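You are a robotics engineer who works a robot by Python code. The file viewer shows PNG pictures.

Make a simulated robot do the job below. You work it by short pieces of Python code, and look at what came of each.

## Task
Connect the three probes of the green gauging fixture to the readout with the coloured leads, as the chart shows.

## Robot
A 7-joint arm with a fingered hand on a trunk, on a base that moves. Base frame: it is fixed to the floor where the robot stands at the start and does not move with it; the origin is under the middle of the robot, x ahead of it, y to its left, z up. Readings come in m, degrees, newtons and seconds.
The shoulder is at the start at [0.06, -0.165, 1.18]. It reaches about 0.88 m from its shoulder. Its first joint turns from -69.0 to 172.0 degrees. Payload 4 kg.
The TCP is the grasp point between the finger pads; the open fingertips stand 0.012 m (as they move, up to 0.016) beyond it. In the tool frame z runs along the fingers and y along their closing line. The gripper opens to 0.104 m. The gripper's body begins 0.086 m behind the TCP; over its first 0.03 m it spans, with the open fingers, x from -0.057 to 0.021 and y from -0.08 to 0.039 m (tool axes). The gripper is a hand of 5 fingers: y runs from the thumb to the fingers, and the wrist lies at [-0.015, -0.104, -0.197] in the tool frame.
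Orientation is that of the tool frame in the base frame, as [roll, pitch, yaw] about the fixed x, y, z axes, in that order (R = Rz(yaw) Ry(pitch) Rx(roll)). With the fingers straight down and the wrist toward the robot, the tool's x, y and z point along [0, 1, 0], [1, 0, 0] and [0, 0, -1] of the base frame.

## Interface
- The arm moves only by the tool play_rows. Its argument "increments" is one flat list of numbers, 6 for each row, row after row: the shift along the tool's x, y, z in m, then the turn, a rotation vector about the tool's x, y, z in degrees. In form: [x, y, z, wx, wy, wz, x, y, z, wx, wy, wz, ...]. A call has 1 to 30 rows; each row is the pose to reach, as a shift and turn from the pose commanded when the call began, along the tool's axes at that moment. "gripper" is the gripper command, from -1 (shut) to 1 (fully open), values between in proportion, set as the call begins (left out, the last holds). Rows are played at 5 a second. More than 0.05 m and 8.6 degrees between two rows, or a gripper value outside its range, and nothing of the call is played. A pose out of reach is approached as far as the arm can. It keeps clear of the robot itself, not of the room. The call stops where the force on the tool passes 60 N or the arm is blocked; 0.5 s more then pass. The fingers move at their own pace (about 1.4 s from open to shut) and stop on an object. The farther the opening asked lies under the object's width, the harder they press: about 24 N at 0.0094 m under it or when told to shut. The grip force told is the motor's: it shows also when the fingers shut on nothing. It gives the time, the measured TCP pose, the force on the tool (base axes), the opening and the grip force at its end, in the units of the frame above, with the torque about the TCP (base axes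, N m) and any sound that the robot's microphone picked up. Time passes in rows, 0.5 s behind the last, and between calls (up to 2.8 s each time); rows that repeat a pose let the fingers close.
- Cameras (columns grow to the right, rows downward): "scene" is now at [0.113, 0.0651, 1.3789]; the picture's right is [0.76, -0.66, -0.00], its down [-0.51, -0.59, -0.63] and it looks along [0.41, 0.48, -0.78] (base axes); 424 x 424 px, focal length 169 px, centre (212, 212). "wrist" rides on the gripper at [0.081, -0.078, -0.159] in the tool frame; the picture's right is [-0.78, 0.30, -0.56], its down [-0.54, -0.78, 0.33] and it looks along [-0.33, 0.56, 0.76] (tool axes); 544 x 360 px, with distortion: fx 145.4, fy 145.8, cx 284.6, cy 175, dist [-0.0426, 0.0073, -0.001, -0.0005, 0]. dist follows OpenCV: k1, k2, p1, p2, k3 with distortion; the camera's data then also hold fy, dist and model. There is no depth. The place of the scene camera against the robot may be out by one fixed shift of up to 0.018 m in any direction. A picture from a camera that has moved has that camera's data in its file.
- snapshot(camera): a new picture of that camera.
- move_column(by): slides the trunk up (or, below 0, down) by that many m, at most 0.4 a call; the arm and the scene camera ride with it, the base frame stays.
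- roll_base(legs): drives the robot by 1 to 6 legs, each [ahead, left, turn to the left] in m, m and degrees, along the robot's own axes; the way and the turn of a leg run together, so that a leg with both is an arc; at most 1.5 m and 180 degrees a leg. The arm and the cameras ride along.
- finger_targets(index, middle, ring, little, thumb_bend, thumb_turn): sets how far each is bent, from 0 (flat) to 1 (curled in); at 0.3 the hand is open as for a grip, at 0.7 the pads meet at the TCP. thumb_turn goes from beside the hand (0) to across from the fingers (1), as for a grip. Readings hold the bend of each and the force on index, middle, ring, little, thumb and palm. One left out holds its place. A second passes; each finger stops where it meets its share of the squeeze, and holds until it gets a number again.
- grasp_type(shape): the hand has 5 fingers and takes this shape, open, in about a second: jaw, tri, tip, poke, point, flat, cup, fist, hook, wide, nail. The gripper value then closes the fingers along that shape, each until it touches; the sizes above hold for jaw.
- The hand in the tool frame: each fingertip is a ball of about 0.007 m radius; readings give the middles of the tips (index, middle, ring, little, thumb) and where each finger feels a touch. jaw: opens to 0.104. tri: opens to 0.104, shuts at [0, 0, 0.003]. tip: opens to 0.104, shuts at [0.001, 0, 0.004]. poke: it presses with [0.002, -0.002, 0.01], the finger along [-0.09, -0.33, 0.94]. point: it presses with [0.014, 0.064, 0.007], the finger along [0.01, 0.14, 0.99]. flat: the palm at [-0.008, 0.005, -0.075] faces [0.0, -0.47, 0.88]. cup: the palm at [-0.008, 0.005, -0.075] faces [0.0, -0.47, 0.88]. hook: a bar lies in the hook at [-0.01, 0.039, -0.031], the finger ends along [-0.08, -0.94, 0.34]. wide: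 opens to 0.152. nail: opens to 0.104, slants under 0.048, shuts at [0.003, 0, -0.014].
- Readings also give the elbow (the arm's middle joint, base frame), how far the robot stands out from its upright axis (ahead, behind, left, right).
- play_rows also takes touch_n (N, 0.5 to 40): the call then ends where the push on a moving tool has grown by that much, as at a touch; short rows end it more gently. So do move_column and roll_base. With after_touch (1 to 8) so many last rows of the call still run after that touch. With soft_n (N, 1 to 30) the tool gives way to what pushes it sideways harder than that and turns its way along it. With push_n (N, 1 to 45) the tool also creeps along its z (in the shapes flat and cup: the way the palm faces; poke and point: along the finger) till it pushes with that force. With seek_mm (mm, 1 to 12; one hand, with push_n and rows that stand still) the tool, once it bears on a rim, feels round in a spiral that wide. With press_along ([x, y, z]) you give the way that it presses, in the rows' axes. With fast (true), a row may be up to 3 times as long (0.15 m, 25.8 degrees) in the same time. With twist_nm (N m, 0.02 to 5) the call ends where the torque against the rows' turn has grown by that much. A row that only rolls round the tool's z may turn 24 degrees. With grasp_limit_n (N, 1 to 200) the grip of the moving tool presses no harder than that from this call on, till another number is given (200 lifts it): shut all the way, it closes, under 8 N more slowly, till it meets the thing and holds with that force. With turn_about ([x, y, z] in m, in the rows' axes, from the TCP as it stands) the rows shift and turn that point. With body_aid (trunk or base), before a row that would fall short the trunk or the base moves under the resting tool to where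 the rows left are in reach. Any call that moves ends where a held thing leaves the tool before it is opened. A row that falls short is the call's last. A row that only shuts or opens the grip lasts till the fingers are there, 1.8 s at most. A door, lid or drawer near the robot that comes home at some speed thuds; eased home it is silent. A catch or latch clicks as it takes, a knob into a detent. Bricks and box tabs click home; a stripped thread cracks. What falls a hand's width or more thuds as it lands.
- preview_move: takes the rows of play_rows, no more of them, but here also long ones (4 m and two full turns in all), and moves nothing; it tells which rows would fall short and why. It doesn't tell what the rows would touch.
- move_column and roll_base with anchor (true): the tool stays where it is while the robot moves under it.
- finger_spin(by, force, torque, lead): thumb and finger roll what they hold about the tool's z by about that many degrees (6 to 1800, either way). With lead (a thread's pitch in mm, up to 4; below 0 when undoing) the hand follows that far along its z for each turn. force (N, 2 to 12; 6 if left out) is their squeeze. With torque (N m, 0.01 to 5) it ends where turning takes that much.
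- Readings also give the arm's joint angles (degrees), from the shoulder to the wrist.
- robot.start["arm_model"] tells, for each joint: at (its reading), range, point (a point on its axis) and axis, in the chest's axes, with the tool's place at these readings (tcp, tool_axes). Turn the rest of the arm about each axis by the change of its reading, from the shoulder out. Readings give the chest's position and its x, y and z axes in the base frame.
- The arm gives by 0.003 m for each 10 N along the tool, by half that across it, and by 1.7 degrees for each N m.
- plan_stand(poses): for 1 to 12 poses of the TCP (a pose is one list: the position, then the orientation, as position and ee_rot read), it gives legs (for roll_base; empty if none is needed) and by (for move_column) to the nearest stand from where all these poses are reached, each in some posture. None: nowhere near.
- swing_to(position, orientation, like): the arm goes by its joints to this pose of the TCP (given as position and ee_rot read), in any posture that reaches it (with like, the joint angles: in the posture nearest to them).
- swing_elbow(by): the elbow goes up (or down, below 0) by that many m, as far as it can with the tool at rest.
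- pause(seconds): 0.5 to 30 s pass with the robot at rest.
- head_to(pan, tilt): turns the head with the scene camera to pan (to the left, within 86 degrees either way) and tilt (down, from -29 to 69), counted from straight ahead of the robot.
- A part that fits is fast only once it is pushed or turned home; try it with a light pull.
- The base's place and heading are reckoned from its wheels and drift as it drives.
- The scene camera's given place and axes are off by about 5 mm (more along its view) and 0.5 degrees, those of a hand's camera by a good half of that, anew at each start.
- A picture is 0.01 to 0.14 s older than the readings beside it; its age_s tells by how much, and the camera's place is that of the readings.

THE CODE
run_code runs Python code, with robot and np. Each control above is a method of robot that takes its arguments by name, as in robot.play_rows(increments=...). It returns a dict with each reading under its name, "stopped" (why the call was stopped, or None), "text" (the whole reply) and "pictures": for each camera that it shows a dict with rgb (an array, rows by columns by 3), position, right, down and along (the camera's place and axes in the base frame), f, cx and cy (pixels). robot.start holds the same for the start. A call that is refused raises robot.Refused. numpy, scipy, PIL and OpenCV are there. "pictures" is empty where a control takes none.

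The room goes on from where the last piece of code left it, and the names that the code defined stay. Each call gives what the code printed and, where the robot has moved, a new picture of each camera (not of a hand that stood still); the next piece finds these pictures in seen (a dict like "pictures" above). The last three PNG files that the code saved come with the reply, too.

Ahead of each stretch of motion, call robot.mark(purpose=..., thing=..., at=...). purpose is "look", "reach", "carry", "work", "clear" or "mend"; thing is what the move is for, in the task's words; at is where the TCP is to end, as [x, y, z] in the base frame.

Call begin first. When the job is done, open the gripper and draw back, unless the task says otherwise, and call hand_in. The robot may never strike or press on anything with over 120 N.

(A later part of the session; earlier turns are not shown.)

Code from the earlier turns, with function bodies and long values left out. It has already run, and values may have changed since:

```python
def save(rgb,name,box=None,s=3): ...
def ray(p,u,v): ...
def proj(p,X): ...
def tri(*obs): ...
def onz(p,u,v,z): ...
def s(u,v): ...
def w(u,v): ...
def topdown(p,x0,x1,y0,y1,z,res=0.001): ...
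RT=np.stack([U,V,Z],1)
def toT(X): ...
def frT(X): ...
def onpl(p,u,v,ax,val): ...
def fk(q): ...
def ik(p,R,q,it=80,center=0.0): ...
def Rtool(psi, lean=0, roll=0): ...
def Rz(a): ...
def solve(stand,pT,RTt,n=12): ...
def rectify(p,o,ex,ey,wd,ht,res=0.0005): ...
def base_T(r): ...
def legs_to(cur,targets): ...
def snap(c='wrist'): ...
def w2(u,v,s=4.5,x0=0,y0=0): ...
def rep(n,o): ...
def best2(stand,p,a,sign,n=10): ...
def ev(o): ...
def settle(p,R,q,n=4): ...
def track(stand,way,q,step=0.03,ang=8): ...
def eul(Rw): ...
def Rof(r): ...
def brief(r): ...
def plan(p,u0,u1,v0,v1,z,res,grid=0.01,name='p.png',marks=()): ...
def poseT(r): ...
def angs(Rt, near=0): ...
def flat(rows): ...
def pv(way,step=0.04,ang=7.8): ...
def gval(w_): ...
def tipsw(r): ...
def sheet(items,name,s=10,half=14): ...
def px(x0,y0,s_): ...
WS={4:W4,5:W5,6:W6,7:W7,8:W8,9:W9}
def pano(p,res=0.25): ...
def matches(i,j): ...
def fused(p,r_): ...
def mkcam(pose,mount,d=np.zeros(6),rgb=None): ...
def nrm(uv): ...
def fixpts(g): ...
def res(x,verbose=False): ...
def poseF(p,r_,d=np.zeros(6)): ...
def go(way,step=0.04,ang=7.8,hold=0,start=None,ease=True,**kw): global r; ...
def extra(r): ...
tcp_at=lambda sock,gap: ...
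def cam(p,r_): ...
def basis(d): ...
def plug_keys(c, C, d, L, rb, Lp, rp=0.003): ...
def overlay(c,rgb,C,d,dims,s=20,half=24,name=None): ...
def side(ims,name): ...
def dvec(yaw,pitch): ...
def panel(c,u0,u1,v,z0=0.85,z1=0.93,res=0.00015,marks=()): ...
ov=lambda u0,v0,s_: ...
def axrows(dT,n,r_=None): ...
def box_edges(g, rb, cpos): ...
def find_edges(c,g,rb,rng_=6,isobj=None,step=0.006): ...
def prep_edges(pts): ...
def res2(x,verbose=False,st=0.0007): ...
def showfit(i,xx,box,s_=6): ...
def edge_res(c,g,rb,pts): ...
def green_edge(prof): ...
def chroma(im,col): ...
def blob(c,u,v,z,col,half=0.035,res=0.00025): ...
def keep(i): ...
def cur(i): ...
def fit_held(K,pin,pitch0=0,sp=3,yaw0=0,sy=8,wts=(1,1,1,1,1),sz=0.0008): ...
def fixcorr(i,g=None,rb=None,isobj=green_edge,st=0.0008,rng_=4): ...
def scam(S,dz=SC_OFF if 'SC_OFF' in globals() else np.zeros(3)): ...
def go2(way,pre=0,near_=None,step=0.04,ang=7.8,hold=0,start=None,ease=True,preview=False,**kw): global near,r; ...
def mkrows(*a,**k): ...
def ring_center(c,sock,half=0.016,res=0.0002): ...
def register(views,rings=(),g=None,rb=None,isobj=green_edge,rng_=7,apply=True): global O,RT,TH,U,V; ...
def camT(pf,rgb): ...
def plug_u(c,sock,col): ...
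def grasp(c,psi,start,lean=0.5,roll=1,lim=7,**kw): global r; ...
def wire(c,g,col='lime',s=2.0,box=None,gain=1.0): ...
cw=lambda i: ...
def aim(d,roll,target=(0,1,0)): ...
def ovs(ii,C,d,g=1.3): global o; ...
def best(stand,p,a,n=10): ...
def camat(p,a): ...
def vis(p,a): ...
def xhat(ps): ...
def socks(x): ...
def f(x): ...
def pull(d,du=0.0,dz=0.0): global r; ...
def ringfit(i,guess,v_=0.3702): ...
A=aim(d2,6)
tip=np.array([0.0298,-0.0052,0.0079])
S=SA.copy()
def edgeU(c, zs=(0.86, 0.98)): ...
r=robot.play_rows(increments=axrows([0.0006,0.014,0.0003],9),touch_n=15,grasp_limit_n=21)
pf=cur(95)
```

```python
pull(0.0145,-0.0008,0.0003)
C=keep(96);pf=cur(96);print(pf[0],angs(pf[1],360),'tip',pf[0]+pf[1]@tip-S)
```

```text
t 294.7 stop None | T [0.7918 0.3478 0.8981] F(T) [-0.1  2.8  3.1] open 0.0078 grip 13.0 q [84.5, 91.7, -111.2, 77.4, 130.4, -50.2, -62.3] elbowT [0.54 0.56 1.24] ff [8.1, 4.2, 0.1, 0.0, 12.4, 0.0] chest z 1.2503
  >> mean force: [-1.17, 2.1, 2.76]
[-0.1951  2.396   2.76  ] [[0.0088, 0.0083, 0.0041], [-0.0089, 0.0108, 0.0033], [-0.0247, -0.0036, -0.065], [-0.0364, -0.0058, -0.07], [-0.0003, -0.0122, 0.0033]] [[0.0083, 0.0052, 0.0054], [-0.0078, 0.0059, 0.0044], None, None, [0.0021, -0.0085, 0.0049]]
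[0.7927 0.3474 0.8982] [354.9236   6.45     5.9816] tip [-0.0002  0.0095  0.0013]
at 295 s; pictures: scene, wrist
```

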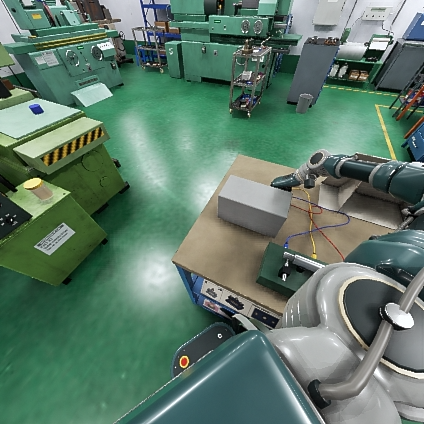

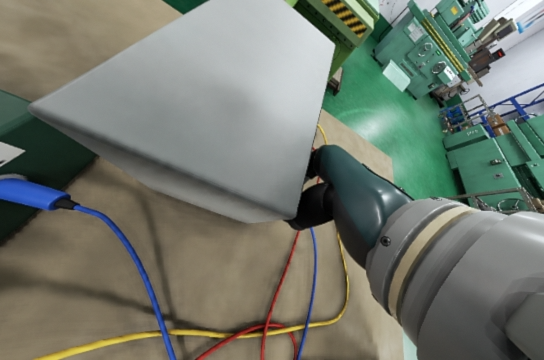

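```python
u,v=pf[0][:2]
way=[((u+0.001,v-0.008,0.913),(355,7.5,6)),((u+0.012,v-0.04,0.94),(356,9,4)),((0.835,0.275,0.955),(357,12,2))]
robot.mark(purpose='clear',thing='blue plug in readout socket A',at=frT(way[-1][0]).tolist())
go2(way,pre=2,near_=355,step=0.02,start=pf,gripper=gval(0.031))
C=keep(97);save(WS[97]['rgb'],'w.png',s=2.5)
save(WS[97]['rgb'],'a.png',box=(130,100,300,260),s=7)
```

```text
t 298.3 stop None | T [0.8374 0.2716 0.953 ] F(T) [ 0.6 -1.6 -1.1] open 0.0324 grip 0.1 q [84.3, 76.0, -105.0, 47.8, 141.2, -69.5, -70.1] elbowT [0.63 0.52 1.23] ff [0.1, 0.1, 0.0, 0.0, 0.1, 0.0] chest z 1.2516
  rows 9 ang [356.9  11.5   2.1] err mm [ 2.4 -3.4 -2. ]
at 298 s; pictures: scene, wrist, w.png, a.png
```

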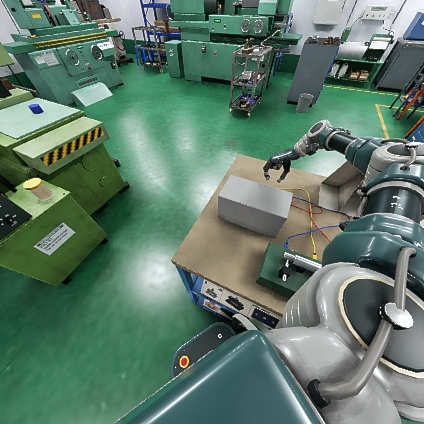

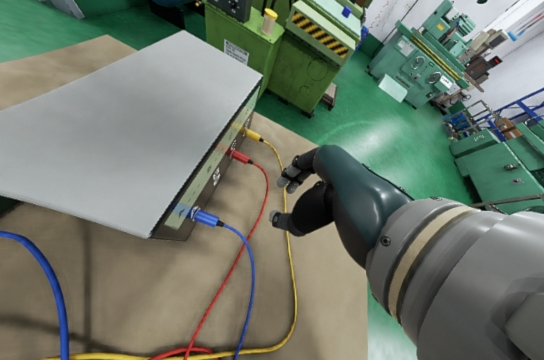

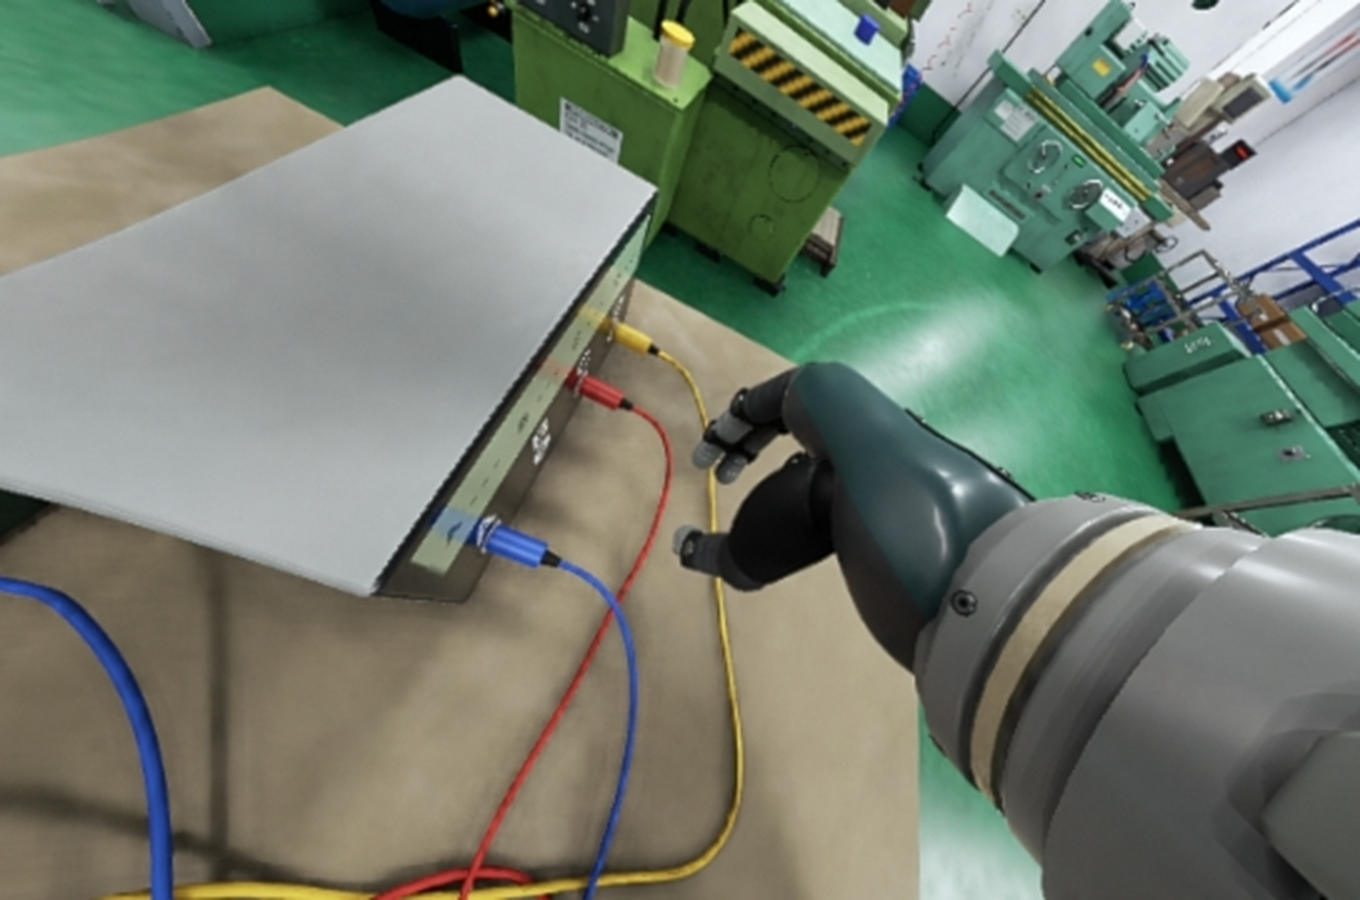

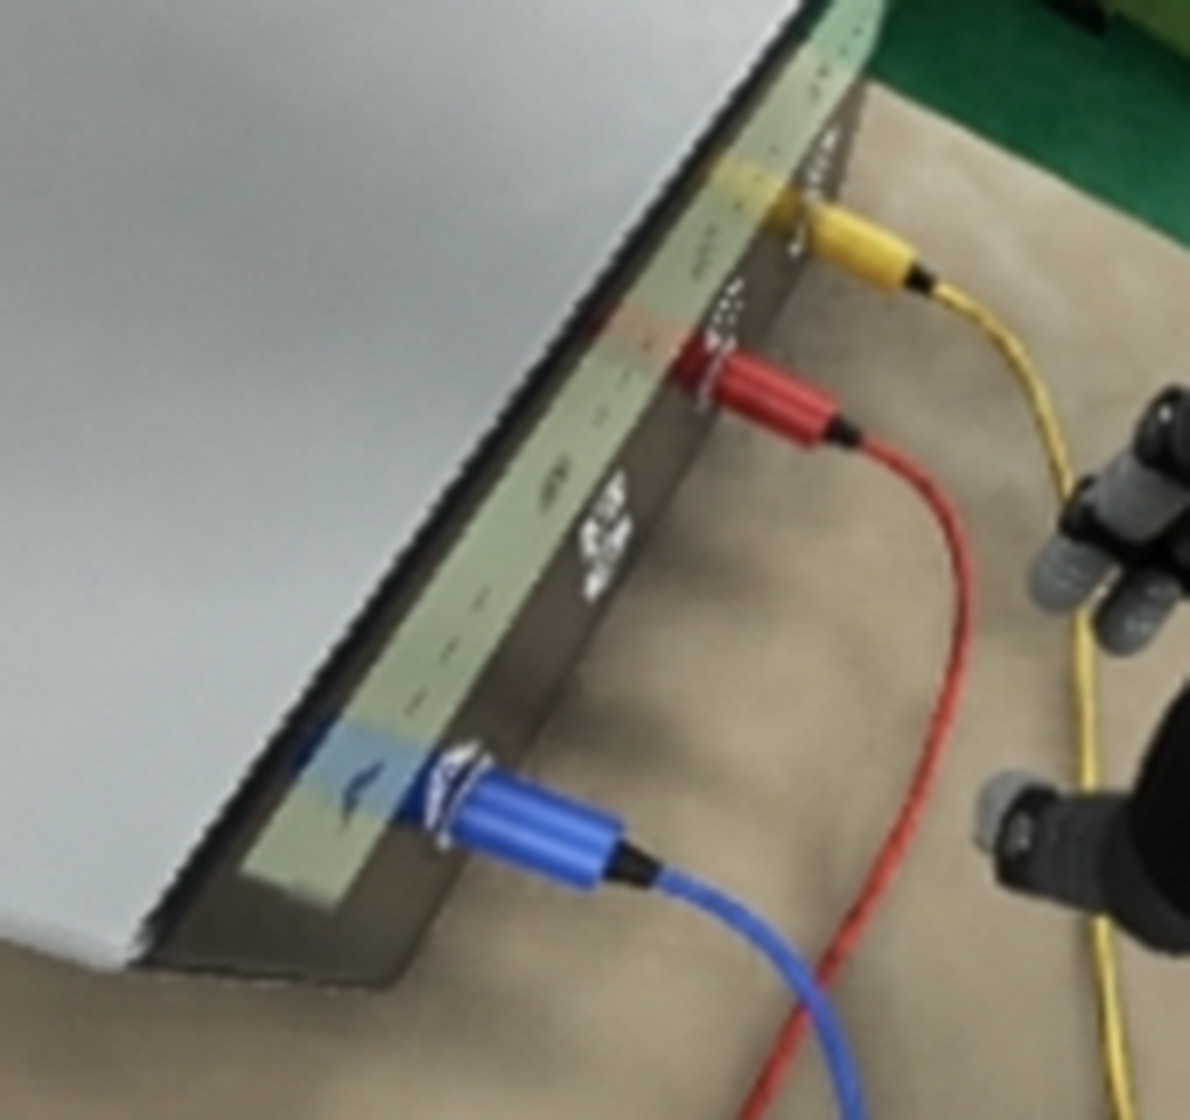

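```python
way=[((0.815,0.29,1.03),(352,12,0)),((0.70,0.37,1.06),(345,12,0))]
go2(way,near_=357,step=0.035,start=cur(97),preview=True)
robot.mark(purpose='clear',thing='leads, fixture and readout',at=frT(way[-1][0]).tolist())
go2(way,near_=357,step=0.035,start=cur(97),gripper=1)
C=keep(98);save(WS[98]['rgb'],'w.png',s=2.5)
plan(C,0.48,0.78,0.46,0.60,0.8925,0.00022,name='p.png')
sc=snap('scene');save(sc['rgb'],'s.png',box=(170,120,424,330),s=5)
```

```text
8 every row is in reach
fingertips at the last pose, as now bent (base frame): [[1.041, 0.646, 1.059], [1.044, 0.63, 1.055], [1.019, 0.597, 1.11], [1.02, 0.585, 1.114], [0.996, 0.631, 1.058]]
t 301.1 stop None | T [0.6963 0.3711 1.0605] F(T) [-1.  -0.7  0.6] open 0.0968 grip 0.1 q [98.5, 112.6, -92.7, 85.1, 120.8, -77.2, -46.0] elbowT [0.45 0.64 1.23] ff [0.0, 0.0, 0.0, 0.1, 0.0, 0.0] chest z 1.2455
  rows 8 ang [344.8  11.9  -0.1] err mm [-3.7  1.1  0.5]
at 303 s; pictures: scene, wrist, w.png, p.png, s.png
```

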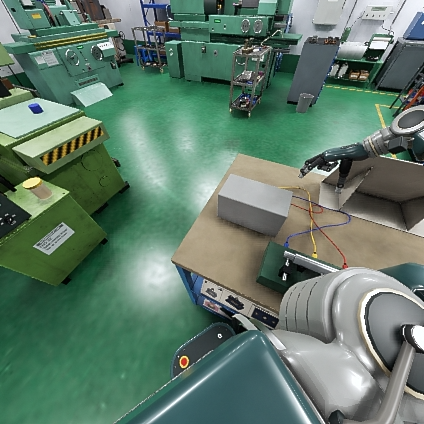

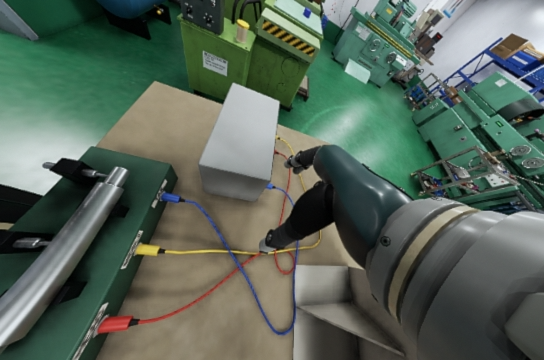

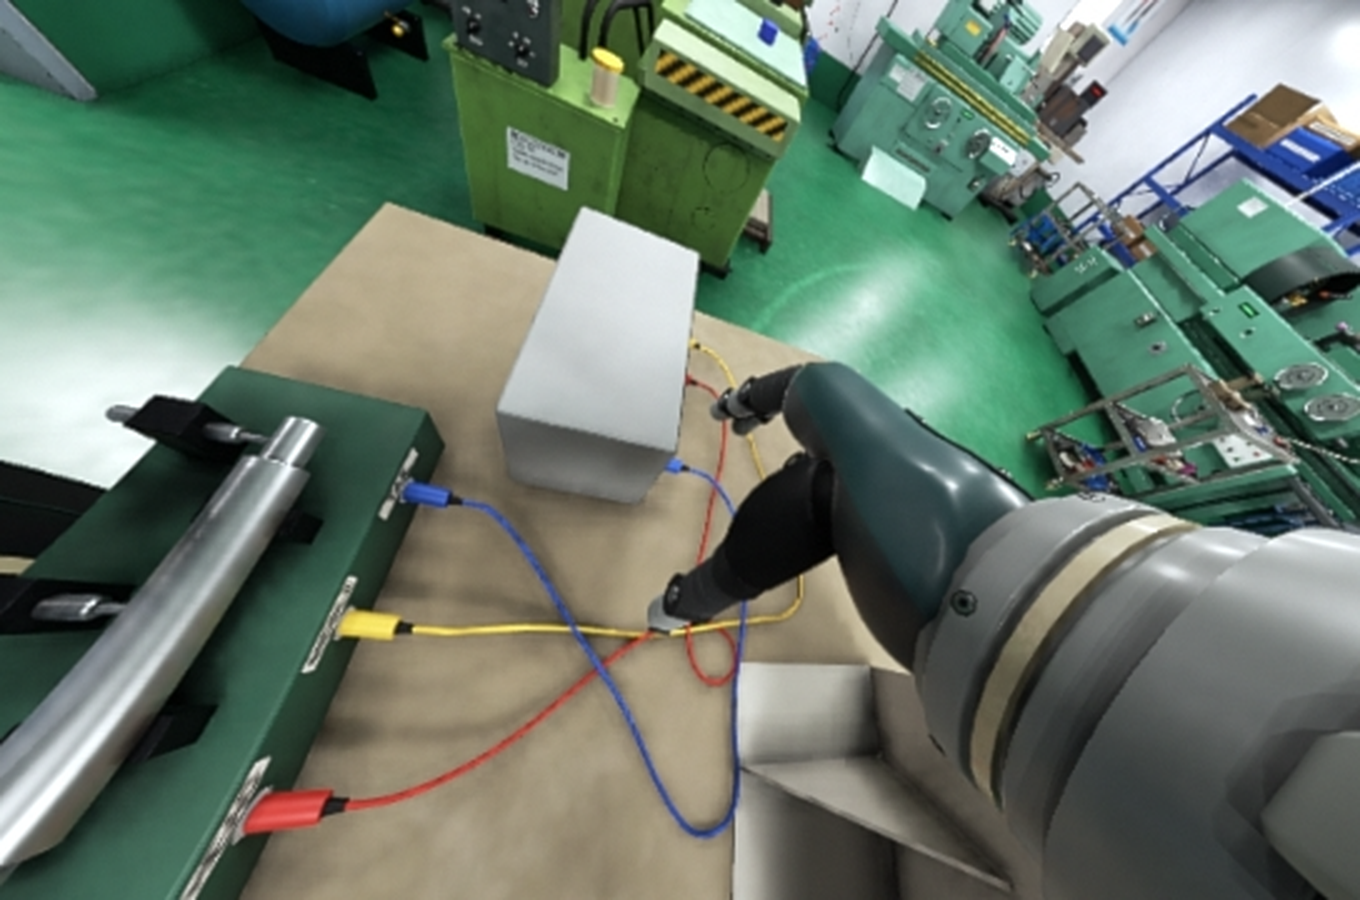

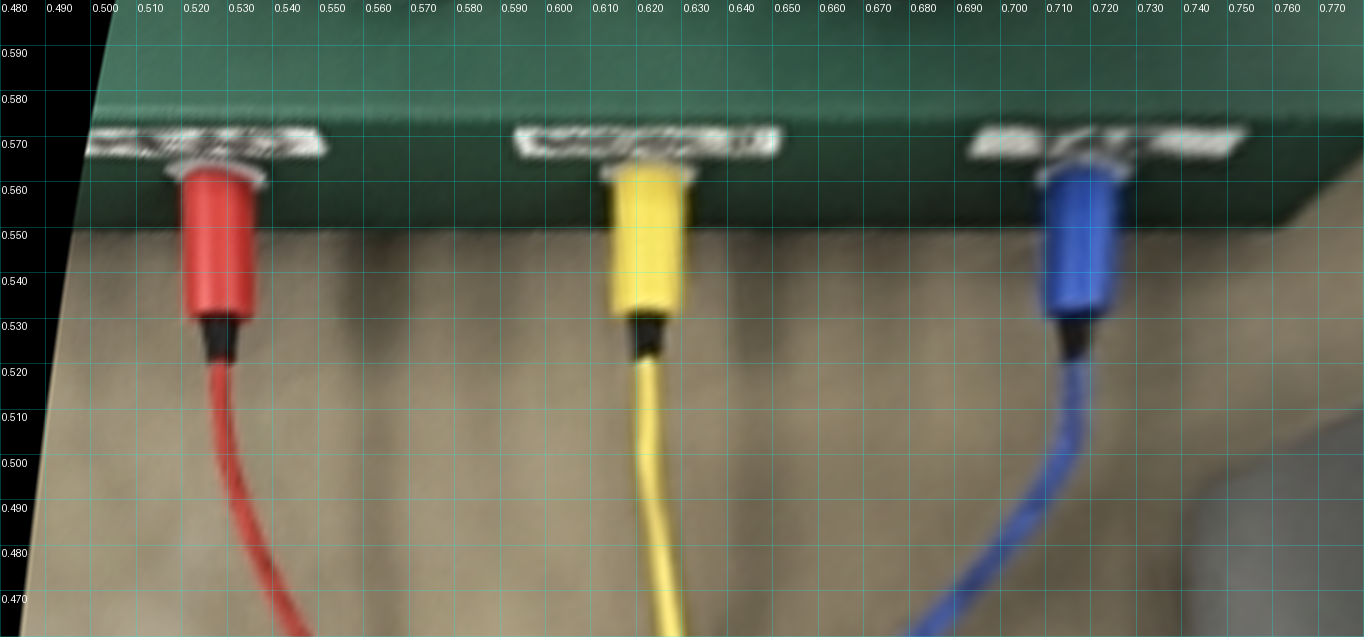

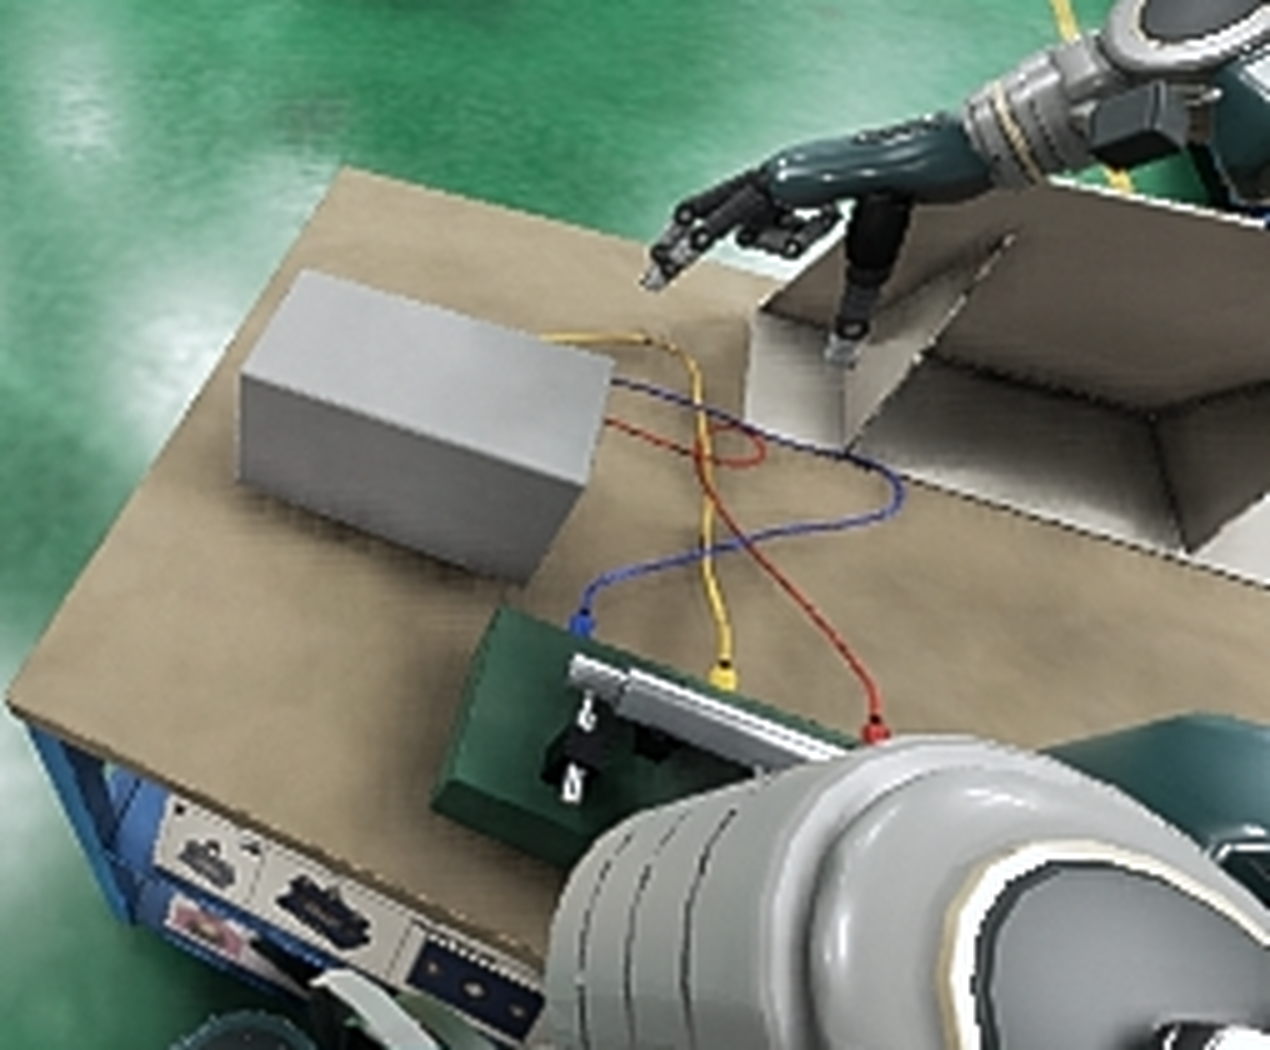

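```python
cands=[(k,v) for k,v in list(globals().items()) if isinstance(v,dict) and 'rgb' in v and v.get('rgb') is not None and 'position' in v]
out=[]
for k,v in cands+[('start_'+k,v) for k,v in robot.start['pictures'].items()]:
    p=toT(v['position'])
    if p[1]<0.15: out.append((k,v));print(k,p.round(2),v['rgb'].shape)
ims=[]
for k,v in out:
    X=frT([0.405,0.17,0.98]);d=X-v['position']
    if d@v['along']>0.5*np.linalg.norm(d):
        uv=proj(v,X);h=int(min(150,0.26*v['f']/(d@v['along'])+15));ims.append((np.linalg.norm(d),k,v,uv,h))
ims.sort(key=lambda a:a[0])
for n,(dd,k,v,uv,h) in zip(('a.png','b.png'),ims):
    print(k,dd,uv,h);save(v['rgb'],n,box=(int(uv[0]-h),int(uv[1]-h*0.8),int(uv[0]+h),int(uv[1]+h*0.8)),s=550/h)
```

```text
W0 [0.03 0.02 1.25] (360, 544, 3)
W1 [0.03 0.02 1.39] (360, 544, 3)
W3 [-0.53 -0.05  1.21] (360, 544, 3)
start_wrist [0.03 0.02 1.25] (360, 544, 3)
W0 0.4835767804239594 [132.9372  31.6544] 150
start_wrist 0.4835767804239594 [132.9372  31.6544] 150
at 303 s; pictures: a.png, b.png
```

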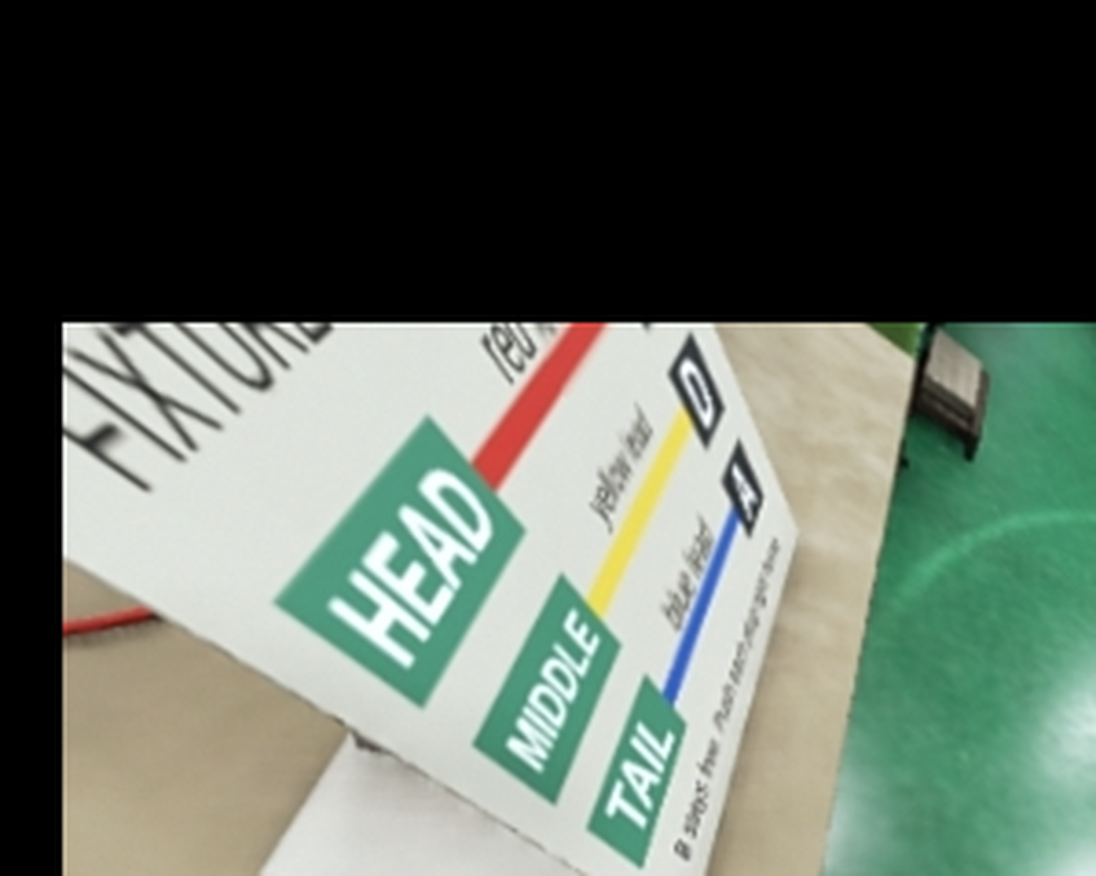

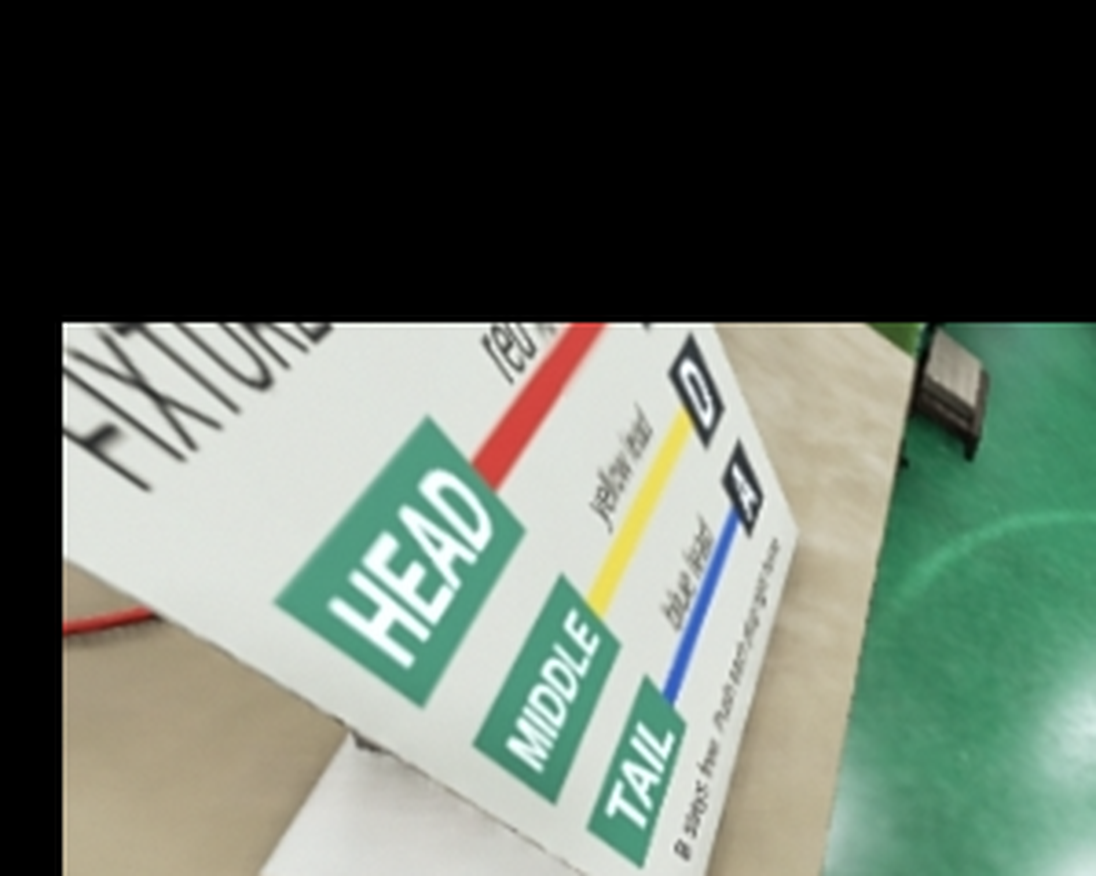

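Request:
hand_in()

```text
Handed in.
```

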